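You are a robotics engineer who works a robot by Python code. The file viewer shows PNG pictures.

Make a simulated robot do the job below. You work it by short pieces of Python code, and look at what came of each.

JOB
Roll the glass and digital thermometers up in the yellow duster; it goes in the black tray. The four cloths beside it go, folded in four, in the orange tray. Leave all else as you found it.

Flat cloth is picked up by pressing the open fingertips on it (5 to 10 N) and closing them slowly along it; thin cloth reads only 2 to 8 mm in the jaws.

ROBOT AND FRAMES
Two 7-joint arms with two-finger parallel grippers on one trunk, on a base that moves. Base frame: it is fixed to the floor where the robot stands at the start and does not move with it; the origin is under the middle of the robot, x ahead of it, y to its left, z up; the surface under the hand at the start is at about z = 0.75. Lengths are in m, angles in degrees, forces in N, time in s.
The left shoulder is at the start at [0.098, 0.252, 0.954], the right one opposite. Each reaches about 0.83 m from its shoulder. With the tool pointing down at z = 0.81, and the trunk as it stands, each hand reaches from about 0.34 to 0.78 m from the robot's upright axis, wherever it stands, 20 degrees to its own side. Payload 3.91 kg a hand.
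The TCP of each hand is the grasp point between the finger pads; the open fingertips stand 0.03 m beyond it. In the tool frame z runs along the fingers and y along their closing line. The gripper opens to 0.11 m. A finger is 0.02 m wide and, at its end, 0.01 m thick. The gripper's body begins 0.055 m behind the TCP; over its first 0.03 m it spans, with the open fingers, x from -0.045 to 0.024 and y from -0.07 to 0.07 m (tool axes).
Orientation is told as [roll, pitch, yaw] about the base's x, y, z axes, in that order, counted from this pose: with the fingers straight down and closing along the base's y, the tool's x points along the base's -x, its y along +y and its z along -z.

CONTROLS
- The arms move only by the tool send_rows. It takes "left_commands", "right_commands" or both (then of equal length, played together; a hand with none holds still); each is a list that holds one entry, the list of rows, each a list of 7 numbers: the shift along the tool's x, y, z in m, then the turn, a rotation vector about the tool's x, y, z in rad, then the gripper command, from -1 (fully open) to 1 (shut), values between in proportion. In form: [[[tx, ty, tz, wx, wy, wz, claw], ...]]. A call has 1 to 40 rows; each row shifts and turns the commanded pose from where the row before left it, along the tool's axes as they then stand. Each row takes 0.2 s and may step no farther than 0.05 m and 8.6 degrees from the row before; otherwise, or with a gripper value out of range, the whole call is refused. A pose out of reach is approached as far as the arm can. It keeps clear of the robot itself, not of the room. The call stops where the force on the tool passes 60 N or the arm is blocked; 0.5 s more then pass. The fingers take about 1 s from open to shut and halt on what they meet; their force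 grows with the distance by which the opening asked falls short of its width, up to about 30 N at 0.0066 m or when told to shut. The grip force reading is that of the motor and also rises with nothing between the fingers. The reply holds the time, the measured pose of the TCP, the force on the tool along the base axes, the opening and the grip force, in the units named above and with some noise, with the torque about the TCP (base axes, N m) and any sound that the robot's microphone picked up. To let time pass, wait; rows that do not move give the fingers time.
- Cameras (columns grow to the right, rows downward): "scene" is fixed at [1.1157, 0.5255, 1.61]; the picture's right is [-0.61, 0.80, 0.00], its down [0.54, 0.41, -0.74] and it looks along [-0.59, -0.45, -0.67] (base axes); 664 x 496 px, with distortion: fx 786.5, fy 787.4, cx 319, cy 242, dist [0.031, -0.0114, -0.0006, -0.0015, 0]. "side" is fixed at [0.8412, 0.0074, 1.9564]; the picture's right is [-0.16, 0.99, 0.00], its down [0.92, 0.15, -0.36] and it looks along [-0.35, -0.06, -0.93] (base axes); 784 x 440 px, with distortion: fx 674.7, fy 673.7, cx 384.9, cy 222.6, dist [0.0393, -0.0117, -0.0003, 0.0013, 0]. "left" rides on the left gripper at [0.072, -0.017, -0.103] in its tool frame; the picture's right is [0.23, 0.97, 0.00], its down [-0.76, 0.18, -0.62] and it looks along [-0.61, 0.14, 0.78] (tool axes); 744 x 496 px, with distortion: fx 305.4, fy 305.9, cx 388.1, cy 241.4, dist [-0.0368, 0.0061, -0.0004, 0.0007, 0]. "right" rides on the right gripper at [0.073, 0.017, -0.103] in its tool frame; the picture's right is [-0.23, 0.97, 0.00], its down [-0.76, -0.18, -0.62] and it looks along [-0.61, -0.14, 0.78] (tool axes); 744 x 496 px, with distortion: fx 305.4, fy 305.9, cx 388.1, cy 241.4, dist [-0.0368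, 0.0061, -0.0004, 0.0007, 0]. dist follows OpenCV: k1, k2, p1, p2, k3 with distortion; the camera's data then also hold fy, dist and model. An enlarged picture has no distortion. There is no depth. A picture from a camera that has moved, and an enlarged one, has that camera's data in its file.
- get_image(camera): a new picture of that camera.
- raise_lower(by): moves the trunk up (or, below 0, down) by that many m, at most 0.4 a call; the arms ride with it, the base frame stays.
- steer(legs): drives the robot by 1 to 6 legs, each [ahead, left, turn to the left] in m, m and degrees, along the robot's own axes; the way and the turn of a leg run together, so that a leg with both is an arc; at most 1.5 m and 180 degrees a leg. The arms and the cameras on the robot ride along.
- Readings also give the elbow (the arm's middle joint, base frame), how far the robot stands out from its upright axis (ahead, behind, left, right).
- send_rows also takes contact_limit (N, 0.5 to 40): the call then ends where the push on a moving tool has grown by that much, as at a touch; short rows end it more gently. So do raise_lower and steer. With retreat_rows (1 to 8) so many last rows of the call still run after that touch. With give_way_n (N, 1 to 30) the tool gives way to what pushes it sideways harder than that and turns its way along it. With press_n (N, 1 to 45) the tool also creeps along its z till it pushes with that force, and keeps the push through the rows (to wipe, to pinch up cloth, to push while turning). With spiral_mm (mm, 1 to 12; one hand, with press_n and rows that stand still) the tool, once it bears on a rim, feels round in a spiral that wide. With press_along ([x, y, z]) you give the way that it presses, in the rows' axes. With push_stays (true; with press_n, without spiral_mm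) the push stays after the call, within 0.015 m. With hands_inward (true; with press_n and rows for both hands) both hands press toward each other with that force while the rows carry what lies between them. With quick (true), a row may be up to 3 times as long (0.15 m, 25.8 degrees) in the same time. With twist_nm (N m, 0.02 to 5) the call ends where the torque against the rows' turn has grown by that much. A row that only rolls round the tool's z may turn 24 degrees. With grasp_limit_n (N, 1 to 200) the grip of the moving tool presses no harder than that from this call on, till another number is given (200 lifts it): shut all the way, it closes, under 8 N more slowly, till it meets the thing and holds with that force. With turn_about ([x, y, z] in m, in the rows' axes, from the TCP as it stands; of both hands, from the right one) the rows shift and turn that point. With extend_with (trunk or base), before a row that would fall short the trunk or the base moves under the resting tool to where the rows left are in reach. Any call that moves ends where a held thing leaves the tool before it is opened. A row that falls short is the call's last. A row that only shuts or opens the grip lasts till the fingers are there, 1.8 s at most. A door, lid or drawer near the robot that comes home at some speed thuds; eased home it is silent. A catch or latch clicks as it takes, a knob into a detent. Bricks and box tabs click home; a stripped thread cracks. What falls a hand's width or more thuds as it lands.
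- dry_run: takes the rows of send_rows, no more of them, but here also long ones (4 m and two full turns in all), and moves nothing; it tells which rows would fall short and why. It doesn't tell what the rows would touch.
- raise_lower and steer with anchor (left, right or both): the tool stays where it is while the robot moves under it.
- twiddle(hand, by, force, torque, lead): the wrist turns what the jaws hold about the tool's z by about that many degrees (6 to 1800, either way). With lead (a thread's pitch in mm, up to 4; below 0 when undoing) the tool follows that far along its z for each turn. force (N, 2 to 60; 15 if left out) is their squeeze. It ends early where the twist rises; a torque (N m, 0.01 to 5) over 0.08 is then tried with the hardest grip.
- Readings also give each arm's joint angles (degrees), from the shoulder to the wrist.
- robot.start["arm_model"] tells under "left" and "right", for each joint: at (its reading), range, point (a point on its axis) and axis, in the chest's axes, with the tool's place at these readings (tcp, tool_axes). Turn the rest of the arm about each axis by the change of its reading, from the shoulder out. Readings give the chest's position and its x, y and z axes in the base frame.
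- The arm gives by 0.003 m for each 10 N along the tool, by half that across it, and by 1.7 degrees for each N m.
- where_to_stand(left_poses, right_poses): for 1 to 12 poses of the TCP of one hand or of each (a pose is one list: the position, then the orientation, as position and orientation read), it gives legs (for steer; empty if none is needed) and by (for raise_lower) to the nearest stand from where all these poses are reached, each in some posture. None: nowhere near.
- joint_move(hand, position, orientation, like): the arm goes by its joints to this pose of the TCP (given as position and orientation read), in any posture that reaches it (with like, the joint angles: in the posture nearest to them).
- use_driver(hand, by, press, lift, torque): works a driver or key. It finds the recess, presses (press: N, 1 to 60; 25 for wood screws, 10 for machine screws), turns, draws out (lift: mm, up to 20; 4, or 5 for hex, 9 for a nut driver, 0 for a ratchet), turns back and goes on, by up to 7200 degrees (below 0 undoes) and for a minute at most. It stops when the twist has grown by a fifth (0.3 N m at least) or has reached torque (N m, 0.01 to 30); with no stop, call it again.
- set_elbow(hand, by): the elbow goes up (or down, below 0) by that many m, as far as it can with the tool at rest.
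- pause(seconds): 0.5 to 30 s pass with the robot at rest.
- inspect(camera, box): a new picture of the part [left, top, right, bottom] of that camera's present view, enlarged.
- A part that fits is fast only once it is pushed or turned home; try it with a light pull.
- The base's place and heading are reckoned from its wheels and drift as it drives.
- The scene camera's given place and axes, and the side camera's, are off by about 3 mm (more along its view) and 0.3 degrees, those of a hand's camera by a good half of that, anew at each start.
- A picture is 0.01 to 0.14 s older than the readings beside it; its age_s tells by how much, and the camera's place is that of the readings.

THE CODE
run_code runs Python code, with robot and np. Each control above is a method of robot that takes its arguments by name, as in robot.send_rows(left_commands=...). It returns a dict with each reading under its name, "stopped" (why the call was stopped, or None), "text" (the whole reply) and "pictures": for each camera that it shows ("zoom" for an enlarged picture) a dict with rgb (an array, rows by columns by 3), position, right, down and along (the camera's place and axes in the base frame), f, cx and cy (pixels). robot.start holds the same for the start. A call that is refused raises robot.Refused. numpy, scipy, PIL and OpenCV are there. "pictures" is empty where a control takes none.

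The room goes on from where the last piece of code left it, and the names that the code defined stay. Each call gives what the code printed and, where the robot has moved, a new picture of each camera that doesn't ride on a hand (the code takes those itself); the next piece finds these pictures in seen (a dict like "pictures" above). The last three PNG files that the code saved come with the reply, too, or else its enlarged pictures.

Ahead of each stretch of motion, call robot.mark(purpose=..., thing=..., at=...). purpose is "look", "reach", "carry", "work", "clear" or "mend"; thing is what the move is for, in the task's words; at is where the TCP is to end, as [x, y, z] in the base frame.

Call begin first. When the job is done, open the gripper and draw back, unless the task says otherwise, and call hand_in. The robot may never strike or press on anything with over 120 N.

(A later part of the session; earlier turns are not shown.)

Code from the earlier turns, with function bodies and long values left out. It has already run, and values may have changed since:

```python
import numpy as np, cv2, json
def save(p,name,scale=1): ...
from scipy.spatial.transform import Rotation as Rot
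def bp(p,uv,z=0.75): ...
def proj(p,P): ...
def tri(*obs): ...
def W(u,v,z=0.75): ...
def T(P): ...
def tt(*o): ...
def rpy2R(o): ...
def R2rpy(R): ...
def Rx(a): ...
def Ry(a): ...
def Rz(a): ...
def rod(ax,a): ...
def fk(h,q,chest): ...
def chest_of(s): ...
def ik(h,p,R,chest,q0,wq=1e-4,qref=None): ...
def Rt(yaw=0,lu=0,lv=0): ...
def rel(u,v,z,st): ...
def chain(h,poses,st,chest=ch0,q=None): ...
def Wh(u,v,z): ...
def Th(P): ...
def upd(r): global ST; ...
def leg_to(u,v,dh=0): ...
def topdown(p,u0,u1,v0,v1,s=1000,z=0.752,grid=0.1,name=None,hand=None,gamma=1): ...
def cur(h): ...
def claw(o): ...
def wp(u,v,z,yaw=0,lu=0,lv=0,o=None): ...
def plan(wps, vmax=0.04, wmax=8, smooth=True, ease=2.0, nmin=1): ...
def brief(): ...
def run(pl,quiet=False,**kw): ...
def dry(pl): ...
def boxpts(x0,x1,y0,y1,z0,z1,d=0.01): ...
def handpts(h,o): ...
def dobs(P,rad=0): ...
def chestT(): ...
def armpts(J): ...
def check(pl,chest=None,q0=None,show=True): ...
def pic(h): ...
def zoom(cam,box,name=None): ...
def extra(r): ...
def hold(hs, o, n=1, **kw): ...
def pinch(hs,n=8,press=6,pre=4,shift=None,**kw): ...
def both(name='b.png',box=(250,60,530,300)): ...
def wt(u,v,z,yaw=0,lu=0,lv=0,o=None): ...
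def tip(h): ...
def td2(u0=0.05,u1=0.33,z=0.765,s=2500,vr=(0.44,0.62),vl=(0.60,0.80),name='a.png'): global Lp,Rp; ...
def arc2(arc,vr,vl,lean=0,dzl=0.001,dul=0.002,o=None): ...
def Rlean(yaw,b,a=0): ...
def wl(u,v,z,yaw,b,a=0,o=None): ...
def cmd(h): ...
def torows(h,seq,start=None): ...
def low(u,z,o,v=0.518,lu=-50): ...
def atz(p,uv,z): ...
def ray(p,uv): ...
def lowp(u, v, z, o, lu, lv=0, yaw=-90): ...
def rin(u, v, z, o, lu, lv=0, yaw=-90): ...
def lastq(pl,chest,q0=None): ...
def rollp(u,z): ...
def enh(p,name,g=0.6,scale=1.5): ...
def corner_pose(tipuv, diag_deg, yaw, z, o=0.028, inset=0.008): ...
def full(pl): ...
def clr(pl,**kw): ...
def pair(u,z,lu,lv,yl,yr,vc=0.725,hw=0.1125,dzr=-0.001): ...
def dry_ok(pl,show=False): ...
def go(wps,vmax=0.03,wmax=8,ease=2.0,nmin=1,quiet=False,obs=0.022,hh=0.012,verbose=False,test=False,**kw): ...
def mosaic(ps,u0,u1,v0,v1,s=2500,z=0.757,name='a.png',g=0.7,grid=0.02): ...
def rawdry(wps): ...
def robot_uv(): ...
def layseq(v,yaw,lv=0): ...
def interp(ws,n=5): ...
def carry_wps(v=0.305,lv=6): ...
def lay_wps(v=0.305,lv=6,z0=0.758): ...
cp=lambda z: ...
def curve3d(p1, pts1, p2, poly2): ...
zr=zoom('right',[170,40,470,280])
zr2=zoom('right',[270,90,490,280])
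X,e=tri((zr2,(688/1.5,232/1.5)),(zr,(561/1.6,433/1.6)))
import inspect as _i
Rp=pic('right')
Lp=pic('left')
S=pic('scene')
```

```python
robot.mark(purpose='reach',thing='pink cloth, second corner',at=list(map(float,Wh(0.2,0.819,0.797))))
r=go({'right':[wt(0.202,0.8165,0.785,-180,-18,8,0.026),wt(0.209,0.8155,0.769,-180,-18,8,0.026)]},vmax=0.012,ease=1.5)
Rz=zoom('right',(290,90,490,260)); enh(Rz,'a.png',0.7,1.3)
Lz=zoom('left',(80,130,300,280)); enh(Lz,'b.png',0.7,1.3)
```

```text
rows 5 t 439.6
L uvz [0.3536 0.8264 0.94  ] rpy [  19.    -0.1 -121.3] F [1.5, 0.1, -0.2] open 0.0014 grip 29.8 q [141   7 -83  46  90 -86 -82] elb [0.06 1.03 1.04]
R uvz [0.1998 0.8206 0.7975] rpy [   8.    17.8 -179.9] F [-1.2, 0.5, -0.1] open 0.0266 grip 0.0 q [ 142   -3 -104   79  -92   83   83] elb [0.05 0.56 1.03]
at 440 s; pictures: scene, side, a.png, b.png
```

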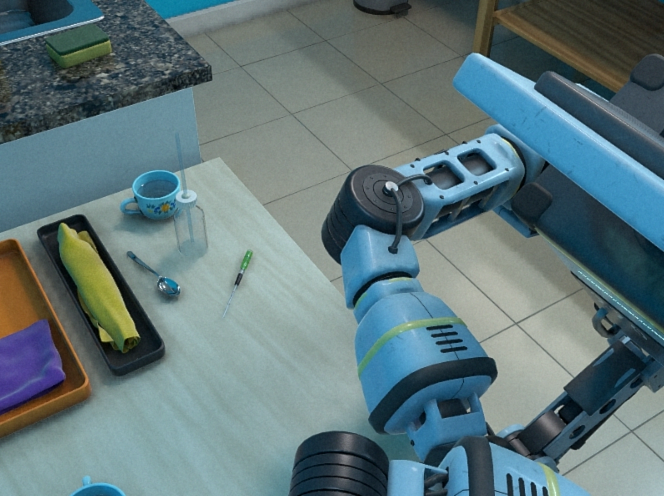

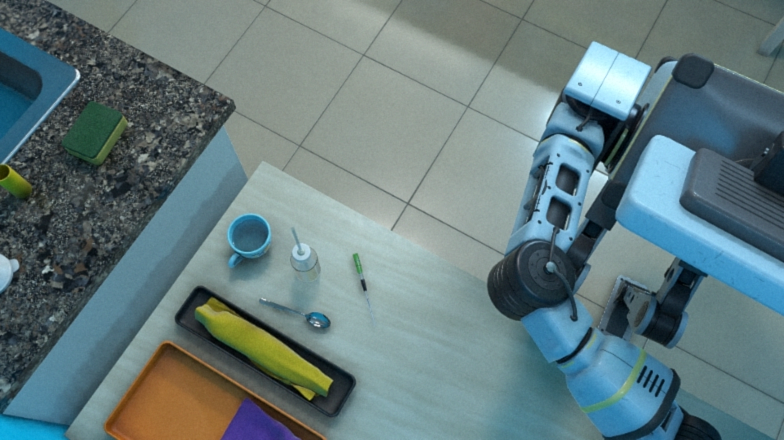

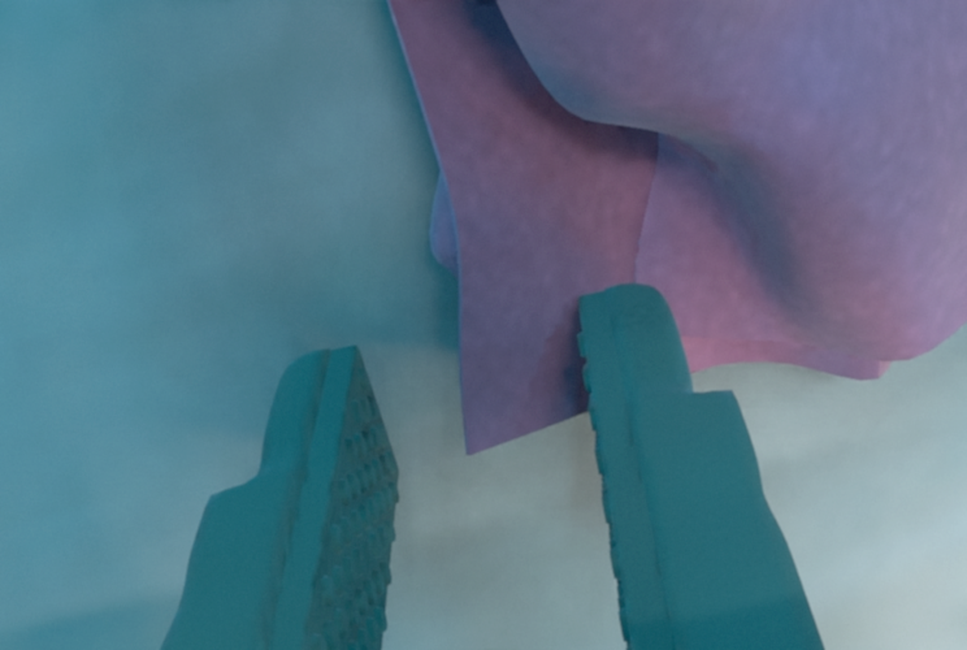

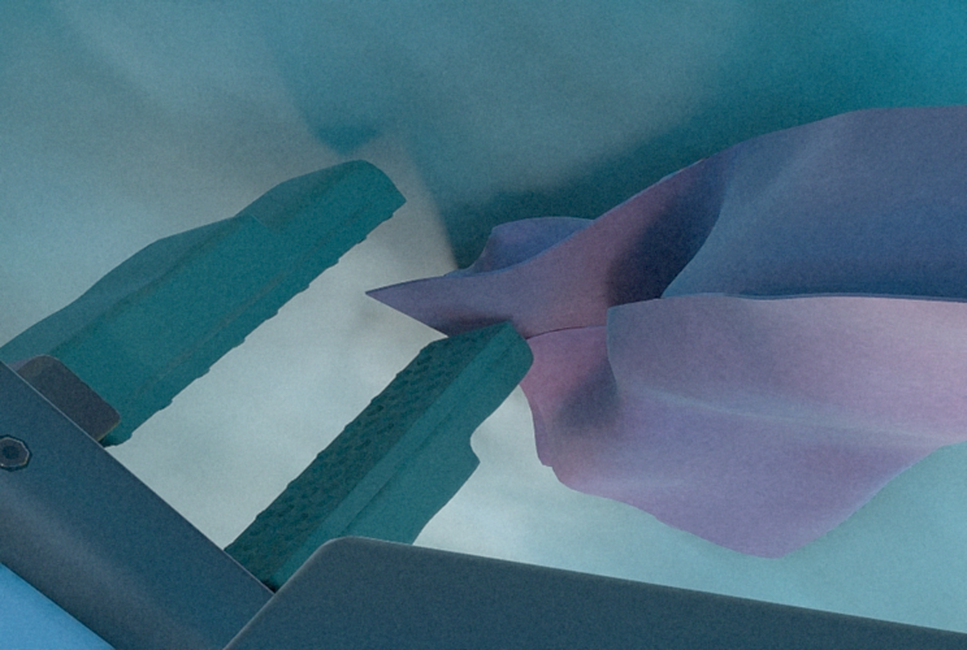

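```python
robot.mark(purpose='reach',thing='pink cloth, second corner',at=list(map(float,Wh(0.2,0.811,0.796))))
r=go({'right':[wt(0.2095,0.8068,0.7678,-180,-18,8,0.0)]},vmax=0.012,ease=0,nmin=6,quiet=True)
r=hold('right',0.0,2); brief()
Rz=zoom('right',(290,90,490,260)); enh(Rz,'a.png',0.7,1.3)
Lz=zoom('left',(80,130,300,280)); enh(Lz,'b.png',0.7,1.3)
```

```text
Traceback (most recent call last):
  File "code188", line 3, in <module>
    r=go({'right':[wt(0.2095,0.8068,0.7678,-180,-18,8,0.0)]},vmax=0.012,ease=0,nmin=6,quiet=True)
                   ~~^^^^^^^^^^^^^^^^^^^^^^^^^^^^^^^^^^^^^
  File "code24", line 3, in wt
    R=Rt(yaw,lu,lv);return (np.array([u,v,z])-0.03*R[:,2],R,o)
  File "code9", line 35, in Rt
    def Rt(yaw=0,lu=0,lv=0): return Ry(lu)@Rx(-lv)@Rz(yaw)@R00
                                                   ~~^^^^^
TypeError: 'dict' object is not callable
at 440 s; pictures: none, as the robot has not moved
```

```python
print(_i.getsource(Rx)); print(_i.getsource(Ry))
def Rz(a): return Rot.from_euler('z',a,degrees=True).as_matrix()
p_,R_=cur('right')
print(np.degrees(Rot.from_matrix(R_.T@Rt(-180,-18,8)).magnitude()))
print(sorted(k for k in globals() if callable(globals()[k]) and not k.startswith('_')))
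```

```text
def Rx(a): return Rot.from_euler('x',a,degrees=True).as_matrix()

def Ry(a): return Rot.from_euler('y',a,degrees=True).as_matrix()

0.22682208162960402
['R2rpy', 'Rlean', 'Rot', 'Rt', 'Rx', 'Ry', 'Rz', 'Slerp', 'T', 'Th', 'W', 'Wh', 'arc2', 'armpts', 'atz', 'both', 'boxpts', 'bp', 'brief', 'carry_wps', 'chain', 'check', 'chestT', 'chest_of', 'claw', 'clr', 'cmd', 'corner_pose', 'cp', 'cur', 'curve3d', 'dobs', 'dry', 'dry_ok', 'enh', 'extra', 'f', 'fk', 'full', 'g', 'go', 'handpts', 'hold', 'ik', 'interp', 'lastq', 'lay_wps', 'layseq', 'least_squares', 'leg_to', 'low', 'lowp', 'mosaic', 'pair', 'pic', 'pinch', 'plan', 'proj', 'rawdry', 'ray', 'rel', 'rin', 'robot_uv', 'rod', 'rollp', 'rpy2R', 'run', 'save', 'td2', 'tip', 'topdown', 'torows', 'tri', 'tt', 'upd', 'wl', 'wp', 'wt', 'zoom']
at 440 s; pictures: none, as the robot has not moved
```

```python
robot.mark(purpose='reach',thing='pink cloth, second corner',at=list(map(float,Wh(0.2,0.811,0.796))))
r=go({'right':[wt(0.2095,0.8068,0.7678,-180,-18,8,0.0)]},vmax=0.012,ease=0,nmin=6,quiet=True)
r=hold('right',0.0,2); brief()
zR=zoom('right',(290,90,490,260)); enh(zR,'a.png',0.7,1.3)
zL=zoom('left',(80,130,300,280)); enh(zL,'b.png',0.7,1.3)
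```

```text
L uvz [0.3536 0.8265 0.9405] rpy [  19.    -0.1 -121.3] F [1.6, 0.3, -0.2] open 0.0014 grip 30.2 q [141   7 -83  46  90 -87 -82] elb [0.06 1.03 1.04]
R uvz [0.2006 0.8107 0.7964] rpy [   8.    17.9 -179.8] F [-0.9, 0.3, 0.0] open 0.0017 grip 23.0 q [ 143   -2 -106   81  -91   82   83] elb [0.05 0.55 1.04]
at 442 s; pictures: scene, side, a.png, b.png
```

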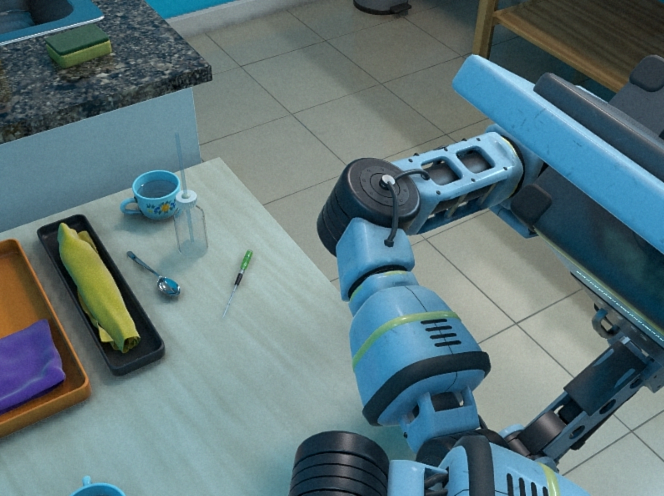

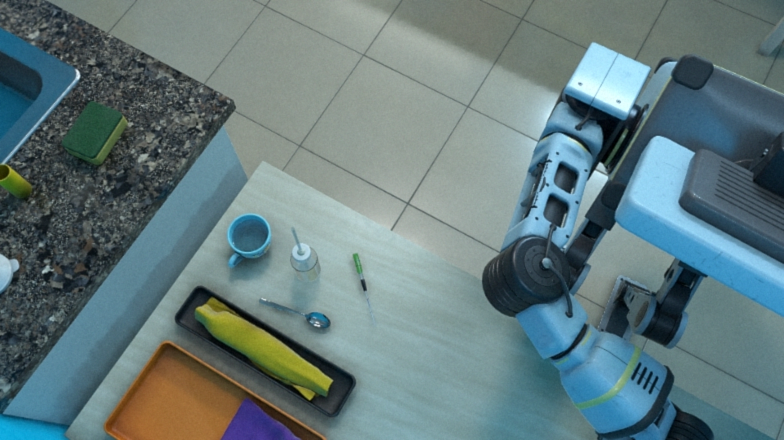

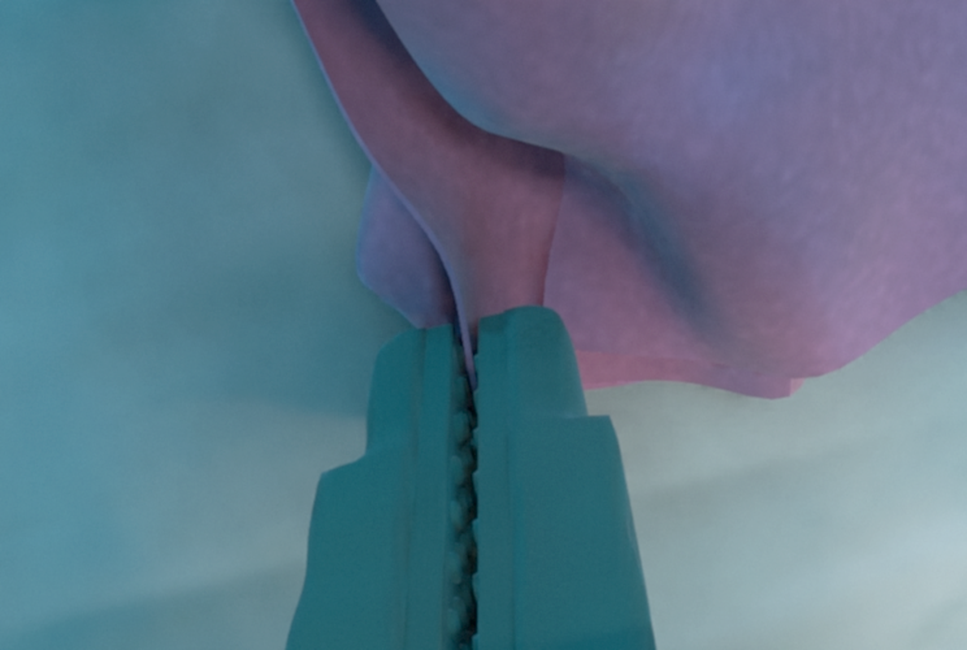

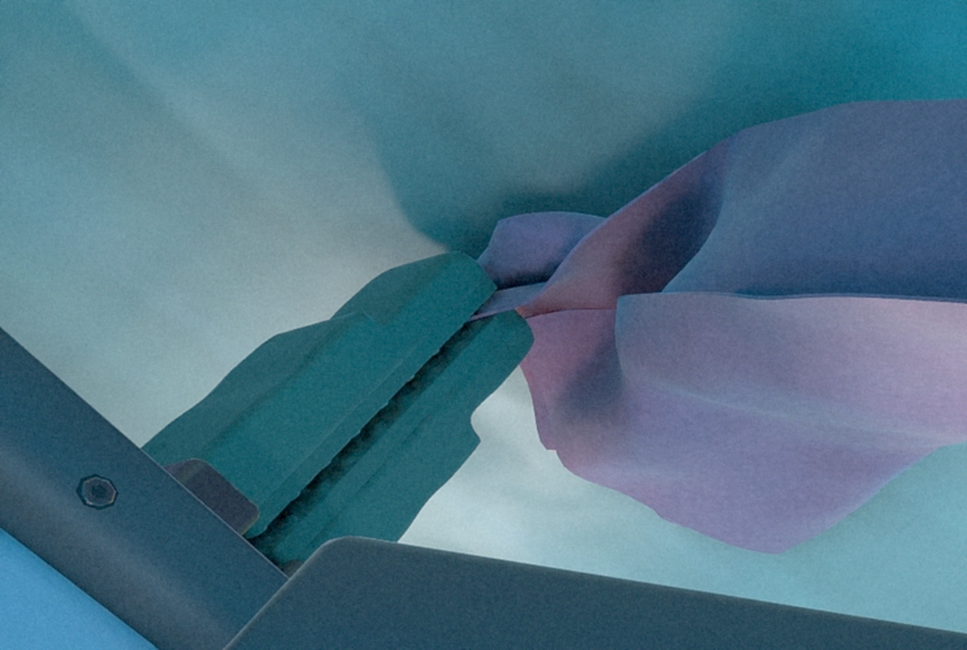

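```python
WR=[wt(0.205,0.79,0.82,-170,-18,4),wt(0.175,0.71,0.93,-135,-17,-12),wt(0.145,0.645,1.02,-103,-15,-19),wt(0.135,0.625,1.059,-90,-15,-20)]
WL=[wt(0.35,0.835,0.935,-95,-14,12),wt(0.29,0.855,0.995,-45,-10,20),wt(0.195,0.838,1.04,5,-12,21),wt(0.135,0.825,1.06,45,-15,20)]
pl=go({'left':WL,'right':WR},vmax=0.03,test=True)
print([round(float(np.linalg.norm((a[0]+0.03*a[1][:,2])-(b[0]+0.03*b[1][:,2]))),3) for a,b in zip(pl['left'],pl['right'])])
```

```text
left hand {} arm {} zmin 0.910 ikerr 0.0000 qmin [141.   7. -82.  45.  91. -95. -80.] qmax [159.  31. -75.  95. 114. -87. 115.]
right hand {} arm {} zmin 0.768 ikerr 0.0000 qmin [ 143.   -1. -106.   81.  -91.   81.  -25.] qmax [157.  41. -74. 104. -65.  95.  82.]
hand-hand 0.032

dry 23 every row is in reach

[0.208, 0.203, 0.197, 0.192, 0.187, 0.185, 0.185, 0.187, 0.191, 0.194, 0.197, 0.198, 0.199, 0.2, 0.2, 0.201, 0.2, 0.2, 0.201, 0.201, 0.201, 0.2, 0.2]
at 442 s; pictures: scene, side
```

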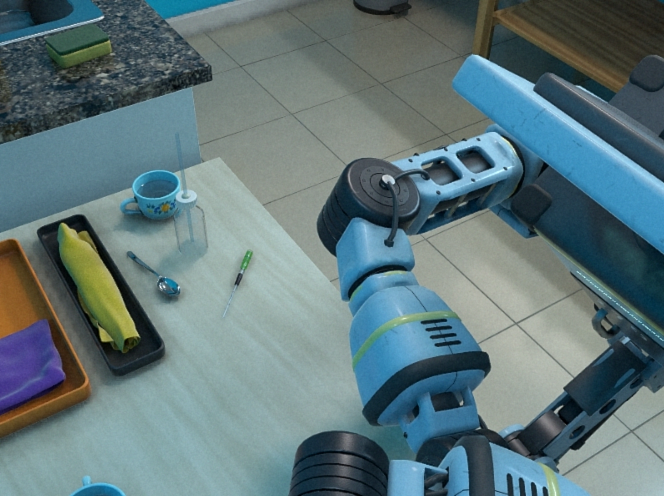

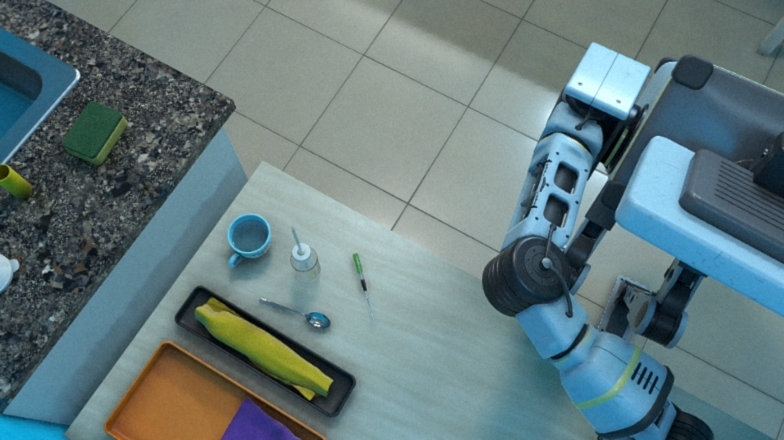

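```python
robot.mark(purpose='work',thing='pink cloth: lift by two corners',at=list(map(float,Wh(0.135,0.625,1.087))))
r=go({'left':WL,'right':WR},vmax=0.03)
Rp=pic('right'); Lp=pic('left')
enh(Rp,'a.png',0.7,1.4); enh(Lp,'b.png',0.7,1.4)
```

```text
rows 23 t 446.6
L uvz [0.1286 0.8353 1.0884] rpy [-24.6   3.3  41.7] F [1.7, 0.2, 0.1] open 0.0014 grip 29.4 q [157  30 -74  95 112 -92 116] elb [-0.01  1.16  1.11]
R uvz [0.125  0.6143 1.0856] rpy [ 16.   19.2 -84.7] F [-0.9, 0.3, -0.2] open 0.0017 grip 22.7 q [155  40 -71  99 -67  96 -24] elb [-0.03  0.31  1.09]
at 447 s; pictures: scene, side, a.png, b.png
```

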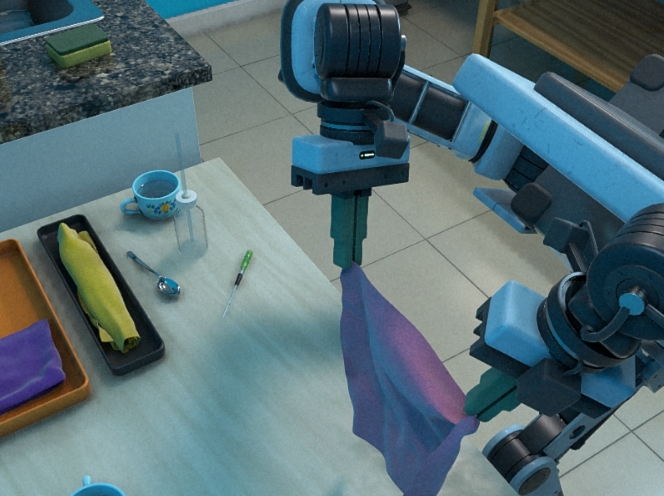

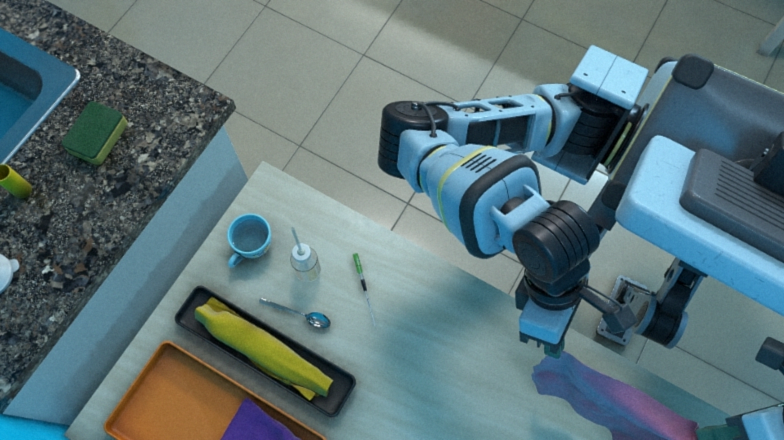

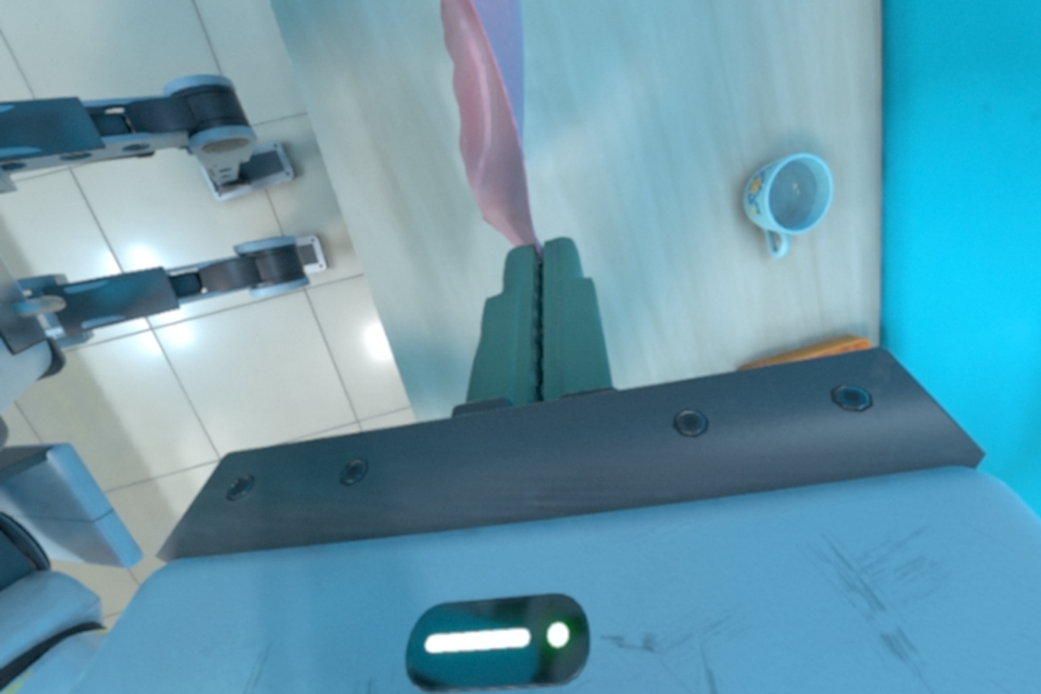

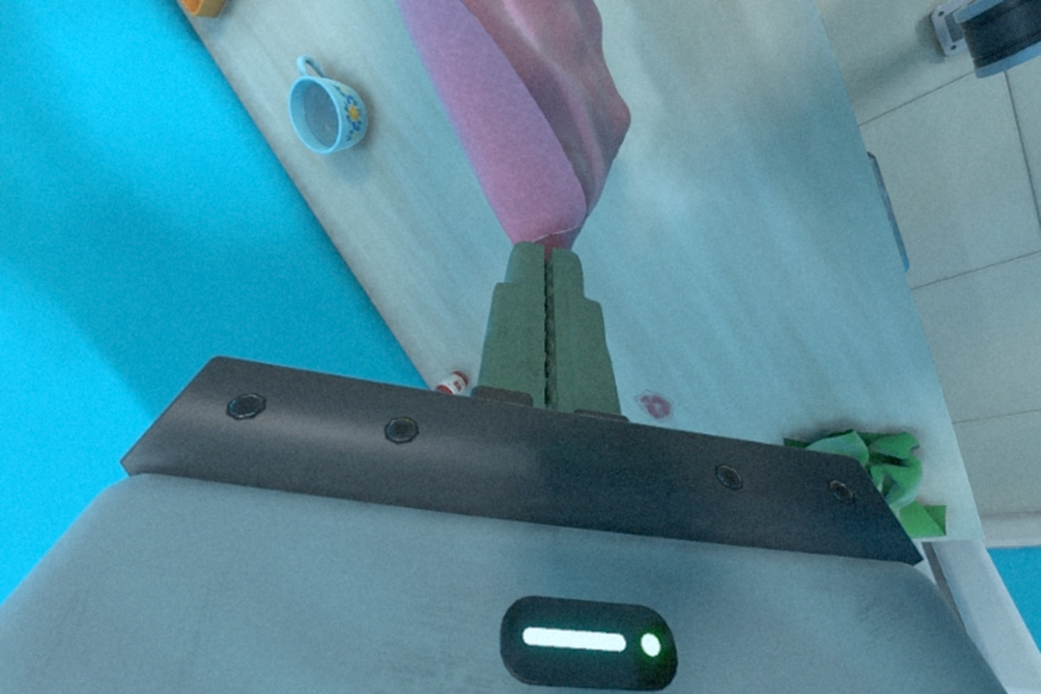

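```python
z1=zoom('scene',(300,230,560,496)); enh(z1,'a.png',0.7,1.4)
z2=zoom('left',(290,60,490,230)); enh(z2,'b.png',0.8,1.2)
z3=zoom('side',(510,320,750,440)); enh(z3,'c.png',0.7,1.3)
```

```text
at 448 s; pictures: a.png, b.png, c.png
```

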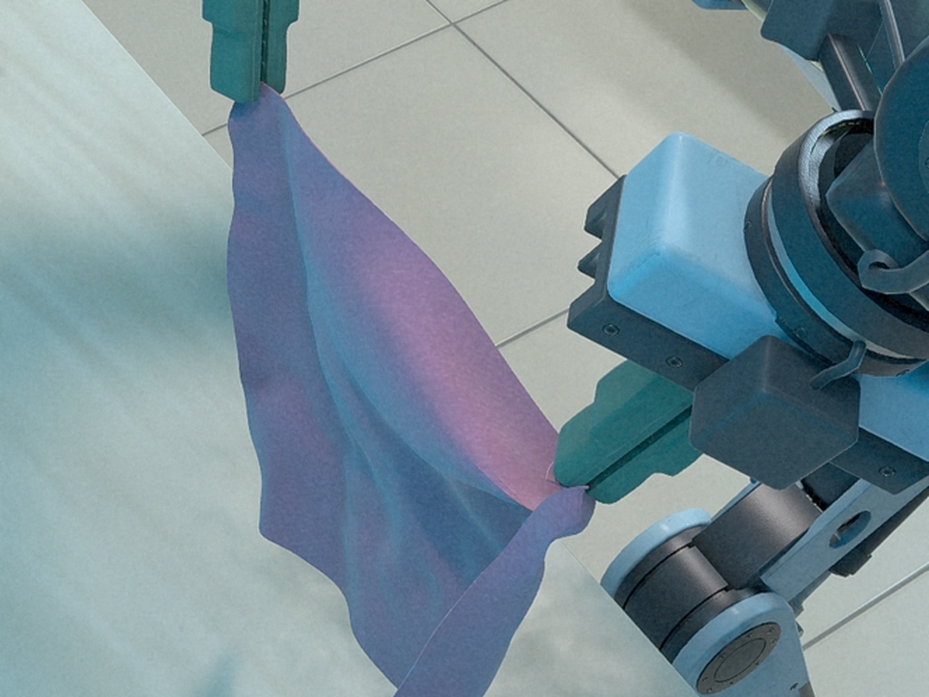

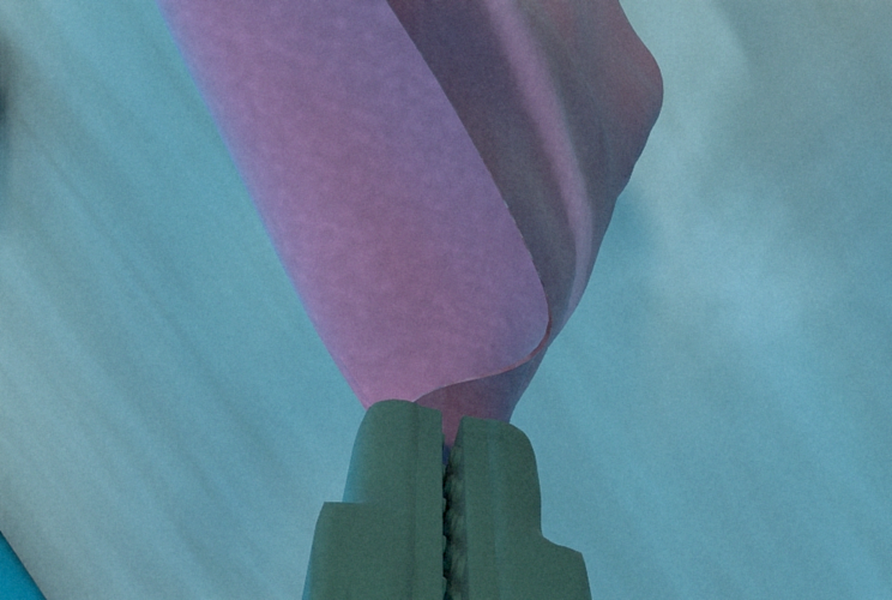

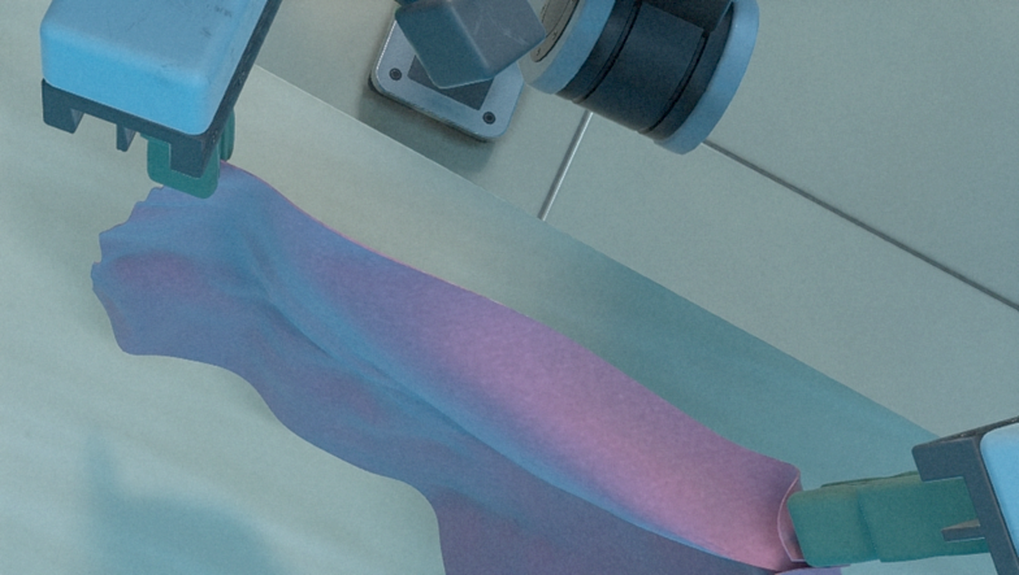

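```python
robot.mark(purpose='work',thing='pink cloth: draw the held edge taut',at=list(map(float,Wh(0.127,0.597,1.087))))
r=go({'left':[wt(0.135,0.725+0.108,1.06,88,-15,20)],'right':[wt(0.135,0.725-0.108,1.059,-90,-15,-20)]},vmax=0.03,ease=1.0)
r=go({'left':[wt(0.135,0.725+0.12,1.06,88,-15,20)],'right':[wt(0.135,0.725-0.12,1.059,-90,-15,-20)]},vmax=0.003,ease=0,contact_limit=1.5)
print(tip('left'),tip('right'),np.linalg.norm(tip('left')-tip('right')))
z1=zoom('scene',(300,230,560,496)); enh(z1,'a.png',0.7,1.4)
Rp=pic('right'); Lp=pic('left')
enh(Lp,'b.png',0.7,1.4)
z3=zoom('side',(510,320,750,440)); enh(z3,'c.png',0.7,1.3)
```

```text
rows 7 t 449.9
L uvz [0.128  0.8433 1.0864] rpy [-16.7  18.5  82.8] F [1.6, 0.0, 0.5] open 0.0014 grip 30.0 q [157  31 -74  96 112 -92 159] elb [-0.01  1.16  1.11]
R uvz [0.1285 0.6074 1.0858] rpy [ 16.   19.2 -84.8] F [-0.7, 0.6, -0.2] open 0.0017 grip 22.9 q [154  41 -71  99 -67  97 -25] elb [-0.03  0.31  1.09]
>> stopped in row 4 (left hand): the force on the tool changed by as much as was asked; the commanded pose now lies on the row's line, as far along as the tool got []
rows 5 t 451.8
L uvz [0.1272 0.8493 1.0876] rpy [-16.8  18.6  82.6] F [0.9, -1.3, 0.4] open 0.0014 grip 29.8 q [157  32 -74  96 112 -93 158] elb [-0.01  1.17  1.11]
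R uvz [0.1274 0.6014 1.0859] rpy [ 16.   19.3 -84.8] F [-0.5, 1.8, -0.1] open 0.0017 grip 22.3 q [154  42 -70  99 -67  97 -26] elb [-0.03  0.31  1.09]
STOP stopped in row 4 (left hand): the force on the tool changed by as much as was asked; the commanded pose now lies on the row's line, as far along as the tool got
[0.1346 0.8391 1.0604] [0.1348 0.6117 1.0587] 0.22739022550781365
at 453 s; pictures: scene, side, a.png, b.png, c.png
```

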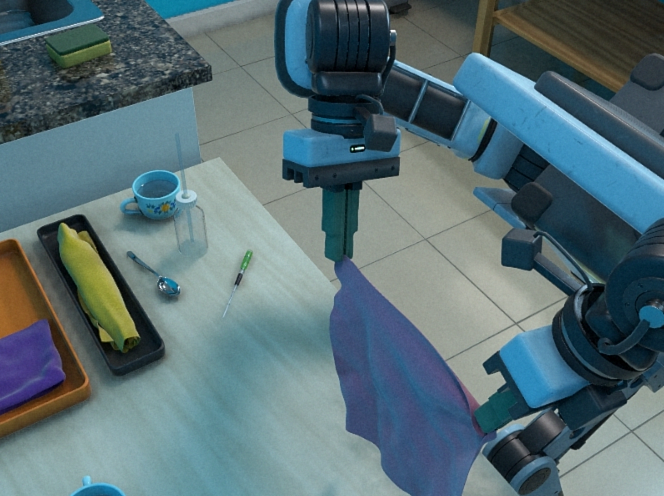

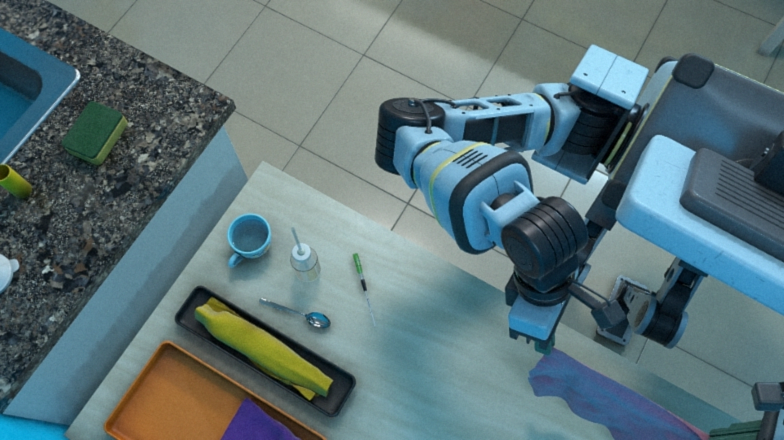

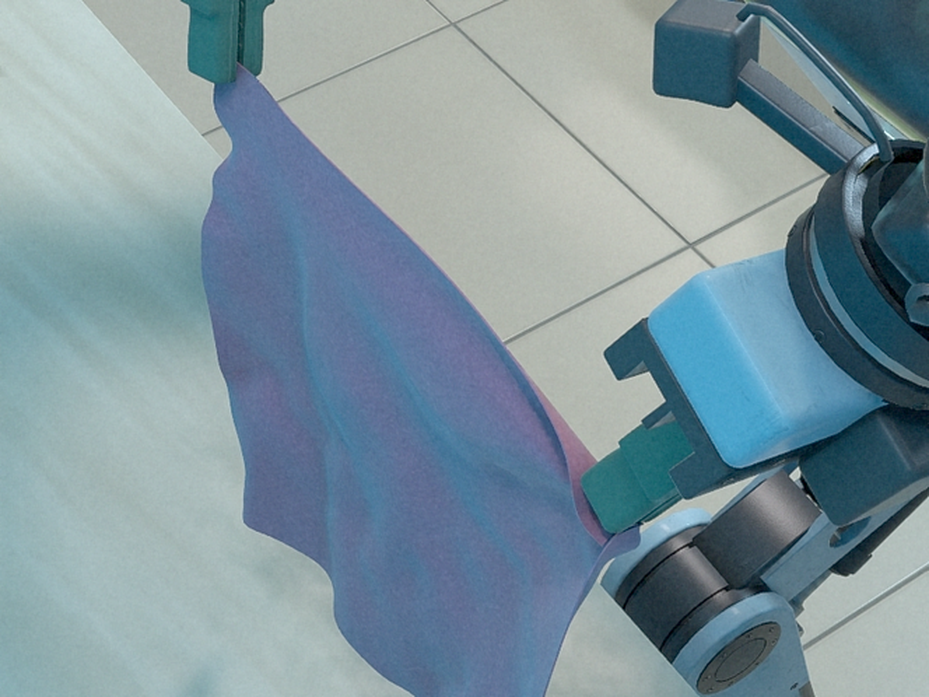

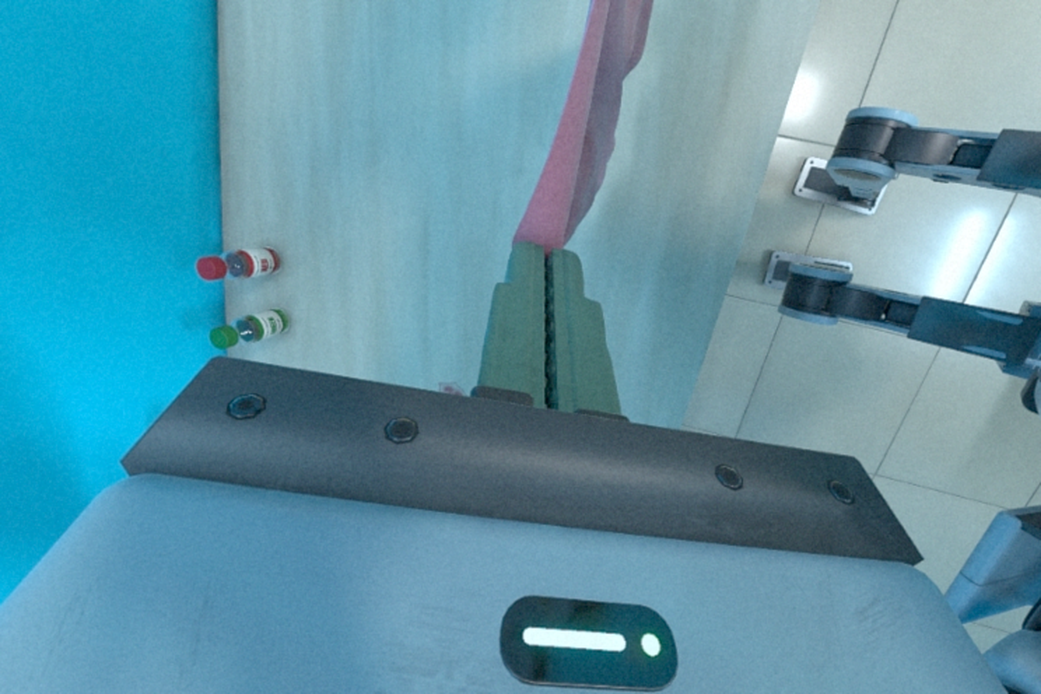

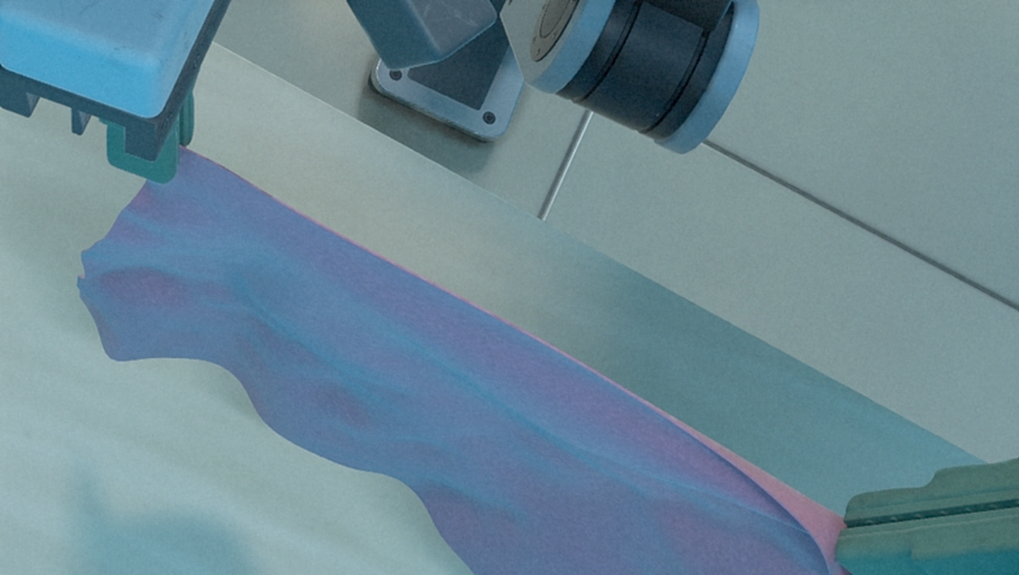

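```python
seq=[(0.115,1.03,4,20),(0.01,1.012,16,26),(-0.032,0.98,18,26),(-0.03,0.93,18,26)]
PP=[pair(u,z,lu,lv,88,-90) for u,z,lu,lv in seq]
pl=go({'left':[p[0] for p in PP],'right':[p[1] for p in PP]},vmax=0.025,test=True)
seq2=[(0.05,0.908,13,22),(0.14,0.878,5,14),(0.26,0.845,-5,6)]
PP2=[pair(u,z,lu,lv,88,-90) for u,z,lu,lv in seq2]
pl=go({'left':[p[0] for p in PP+PP2],'right':[p[1] for p in PP+PP2]},vmax=0.025,test=True)
```

```text
left hand {} arm {} zmin 0.923 ikerr 0.0000 qmin [150.  30. -90.  91. 113. -98. 158.] qmax [160.  46. -73. 125. 144. -72. 171.]
right hand {} arm {} zmin 0.922 ikerr 0.0000 qmin [140.  40. -72.  94. -66.  86. -25.] qmax [154.  57. -69. 127. -38. 103.  -6.]
hand-hand 0.128

dry 13 every row is in reach

left hand {} arm {} zmin 0.843 ikerr 0.0000 qmin [ 148.   19. -105.   76.  110.  -98.  142.] qmax [160.  46. -73. 125. 144. -72. 171.]
right hand {} arm {} zmin 0.842 ikerr 0.0000 qmin [138.  30. -88.  81. -83.  86. -39.] qmax [154.  57. -69. 127. -38. 103.  -6.]
hand-hand 0.060

dry 25 every row is in reach
at 453 s; pictures: scene, side
```

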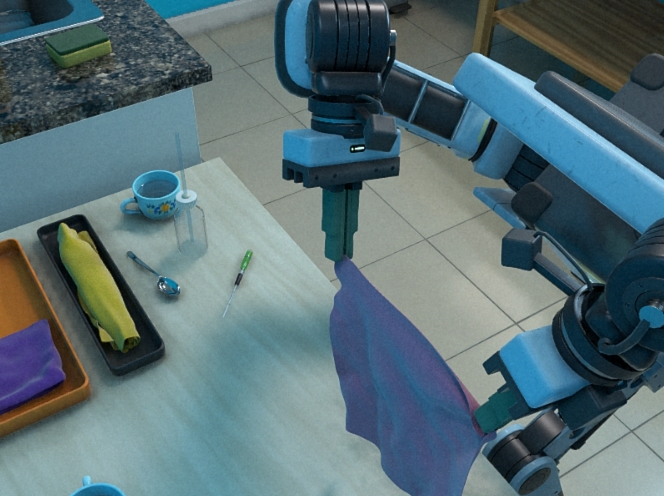

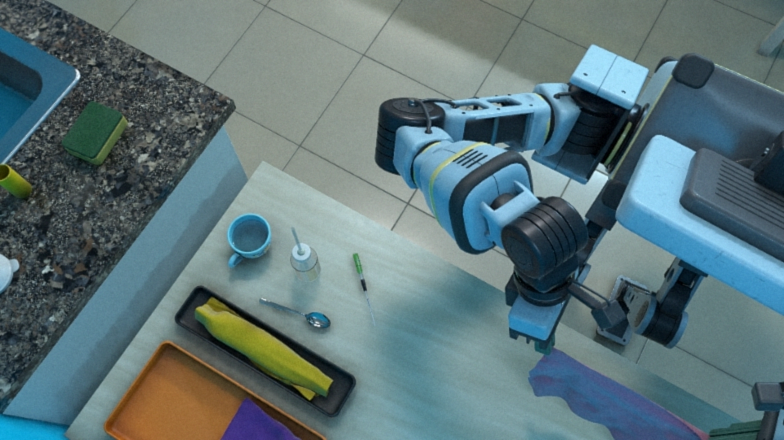

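```python
robot.mark(purpose='work',thing='pink cloth: draw it flat over the table edge',at=list(map(float,Wh(0.258,0.61,0.874))))
PP=[pair(u,z,lu,lv,yl,-90) for (u,z,lu,lv),yl in zip(seq,(85,80,78,78))]
r=go({'left':[p[0] for p in PP],'right':[p[1] for p in PP]},vmax=0.025)
PP2=[pair(u,z,lu,lv,yl,-90) for (u,z,lu,lv),yl in zip(seq2,(82,88,88))]
r=go({'left':[p[0] for p in PP2],'right':[p[1] for p in PP2]},vmax=0.022)
Rp=pic('right'); Lp=pic('left')
enh(Rp,'a.png',0.7,1.4); enh(Lp,'b.png',0.7,1.4)
mosaic([Rp,Lp],0.04,0.30,0.57,0.88,s=1800,name='c.png')
```

```text
rows 13 t 456.0
L uvz [-0.0217  0.8501  0.9564] rpy [14.3 28.2 85.9] F [0.3, -0.2, 1.6] open 0.0014 grip 30.8 q [140  44 -72 125 131 -80 169] elb [-0.02  1.22  1.02]
R uvz [-0.0211  0.5995  0.9546] rpy [-19.8  24.8 -98.5] F [-0.9, 0.7, -0.1] open 0.0017 grip 22.5 q [140  57 -72 127 -44  86  -9] elb [-0.07  0.24  1.01]
rows 16 t 461.1
L uvz [0.2576 0.8392 0.874 ] rpy [-5.1  6.2 87.3] F [0.2, -1.4, 0.3] open 0.0014 grip 30.1 q [139  20 -89  75  98 -89 144] elb [0.05 1.1  1.02]
R uvz [0.2575 0.6093 0.8728] rpy [  4.8   6.3 -89.4] F [-0.5, 1.9, -0.1] open 0.0017 grip 23.5 q [137  30 -86  81 -83  92 -39] elb [0.03 0.37 1.01]
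at 461 s; pictures: scene, side, a.png, b.png, c.png
```

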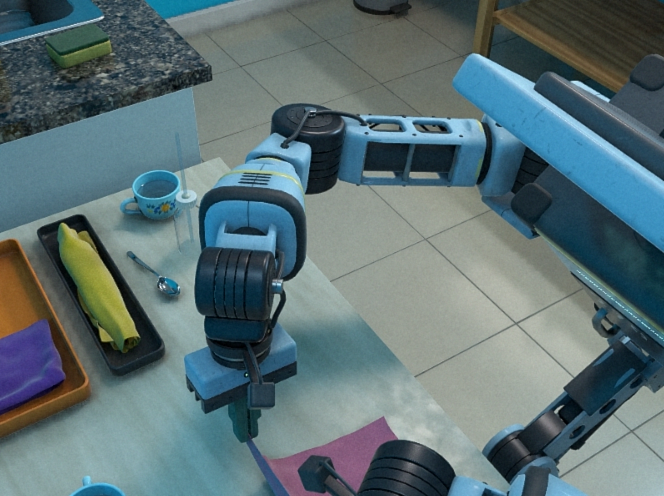

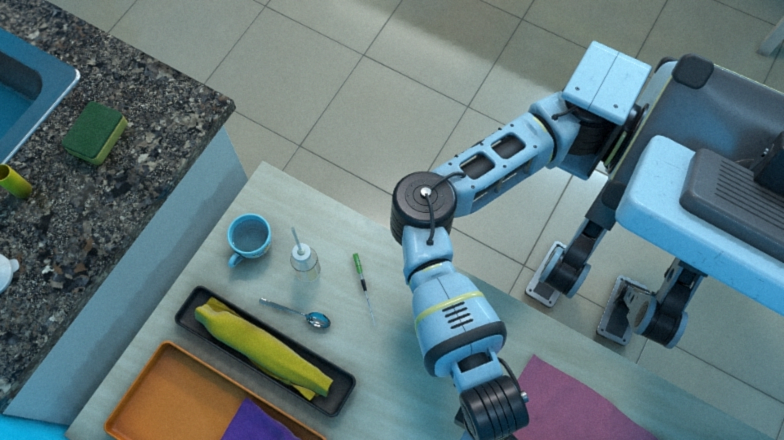

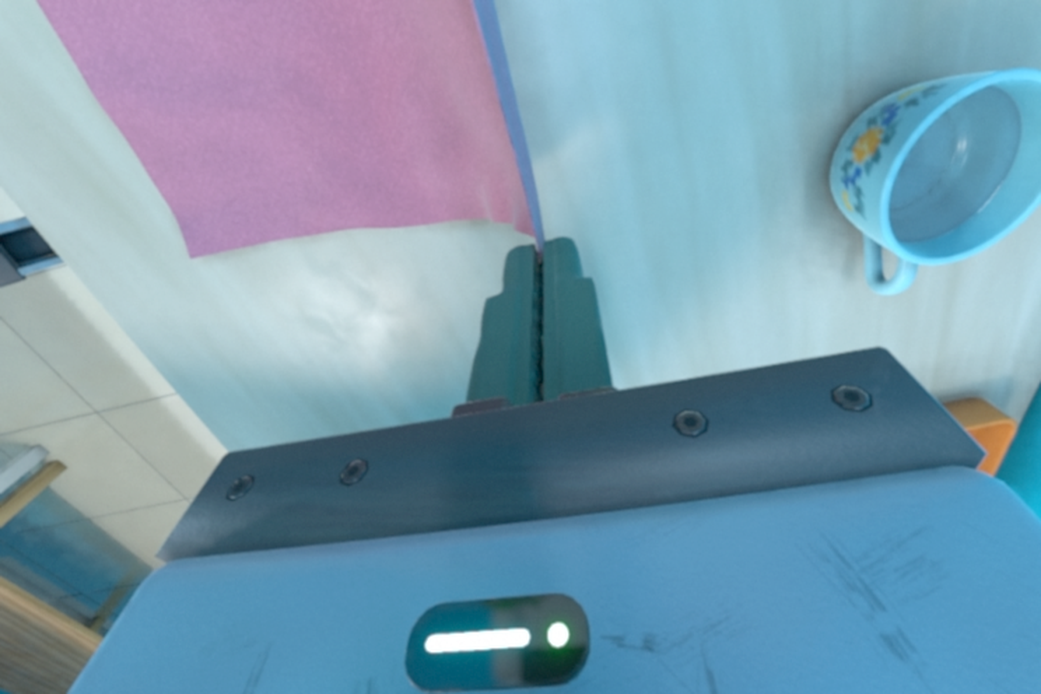

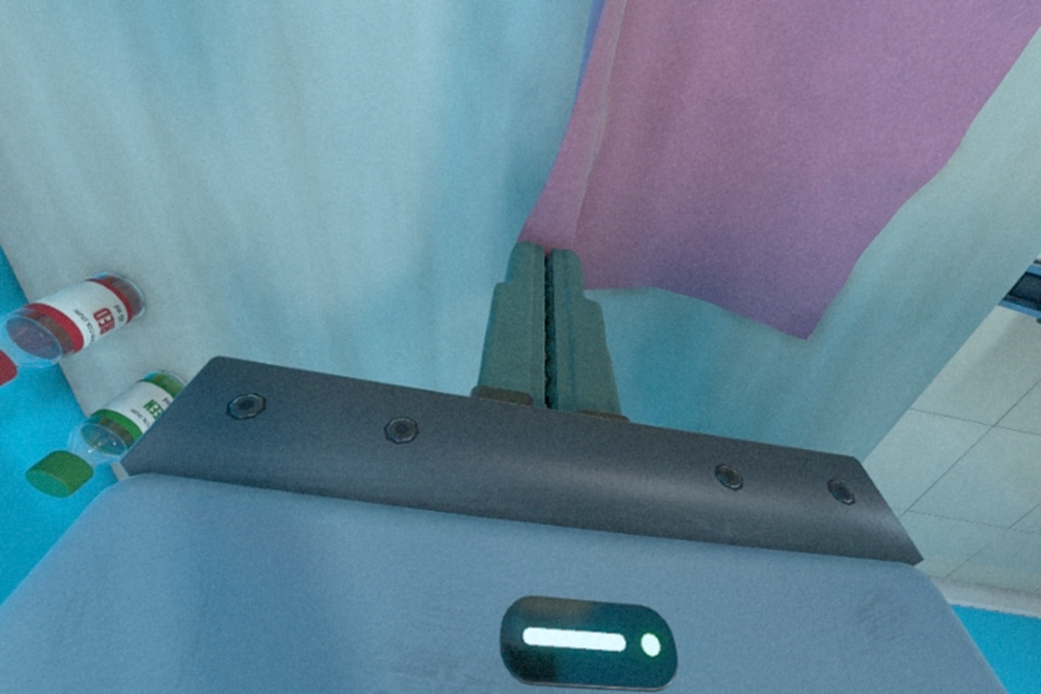

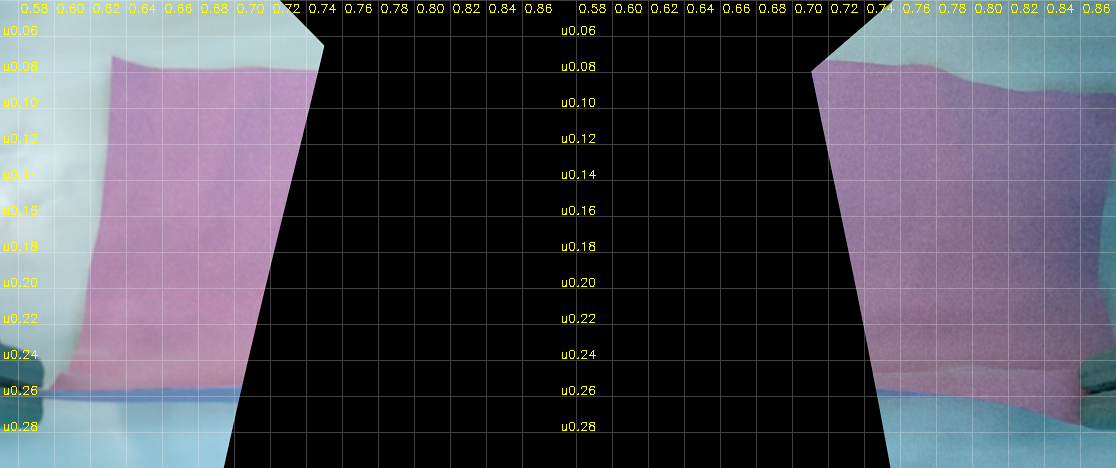

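```python
cR=bp(Rp,(191/1.4,257/1.4),0.758); cL=bp(Lp,(806/1.4,338/1.4),0.758)
print(cR,cL)
```

```text
[0.5886 0.235  0.758 ] [0.6947 0.4612 0.758 ]
at 461 s; pictures: none, as the robot has not moved
```

```python
print(Th(cR),Th(cL))
WR=[wt(0.212,0.618,0.838,-90,-6,-8),wt(0.154,0.628,0.82,-90,-12,-8),wt(0.110,0.637,0.797,-90,-20,-8)]
WL=[wt(0.220,0.842,0.838,75,-4,8),wt(0.166,0.851,0.82,58,-6,10),wt(0.126,0.859,0.797,47,-8,10)]
robot.mark(purpose='work',thing='pink cloth: first fold',at=list(map(float,Wh(0.1,0.633,0.825))))
r=go({'left':WL,'right':WR},vmax=0.02,verbose=True)
Rp0,Lp0=Rp,Lp
Rp=pic('right'); Lp=pic('left')
enh(Rp,'a.png',0.7,1.4); enh(Lp,'b.png',0.7,1.4)
mosaic([Rp,Lp],0.04,0.26,0.59,0.92,s=1800,name='c.png')
```

```text
[0.0727 0.6327 0.758 ] [0.0937 0.8816 0.758 ]
left hand {} arm {} zmin 0.795 ikerr 0.0000 qmin [135.  20. -89.  77.  91. -89. 126.] qmax [139.  38. -87. 117.  99. -81. 143.]
right hand {} arm {} zmin 0.792 ikerr 0.0000 qmin [ 134.   31.  -88.   82. -102.   83.  -38.] qmax [137.  44. -85. 131. -83.  91.  -3.]
hand-hand 0.060

rows 11 t 464.0
L uvz [0.1219 0.8651 0.8256] rpy [-12.4   1.5  46.1] F [0.9, -0.1, 0.3] open 0.0011 grip 30.3 q [134  38 -88 117  91 -82 126] elb [0.01 1.19 0.99]
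R uvz [0.0999 0.6326 0.8252] rpy [ 20.3   7.1 -87.3] F [-0.9, 0.6, -0.2] open 0.0017 grip 22.8 q [ 135   44  -89  131 -102   82   -3] elb [-0.01  0.3   0.99]
at 464 s; pictures: scene, side, a.png, b.png, c.png
```

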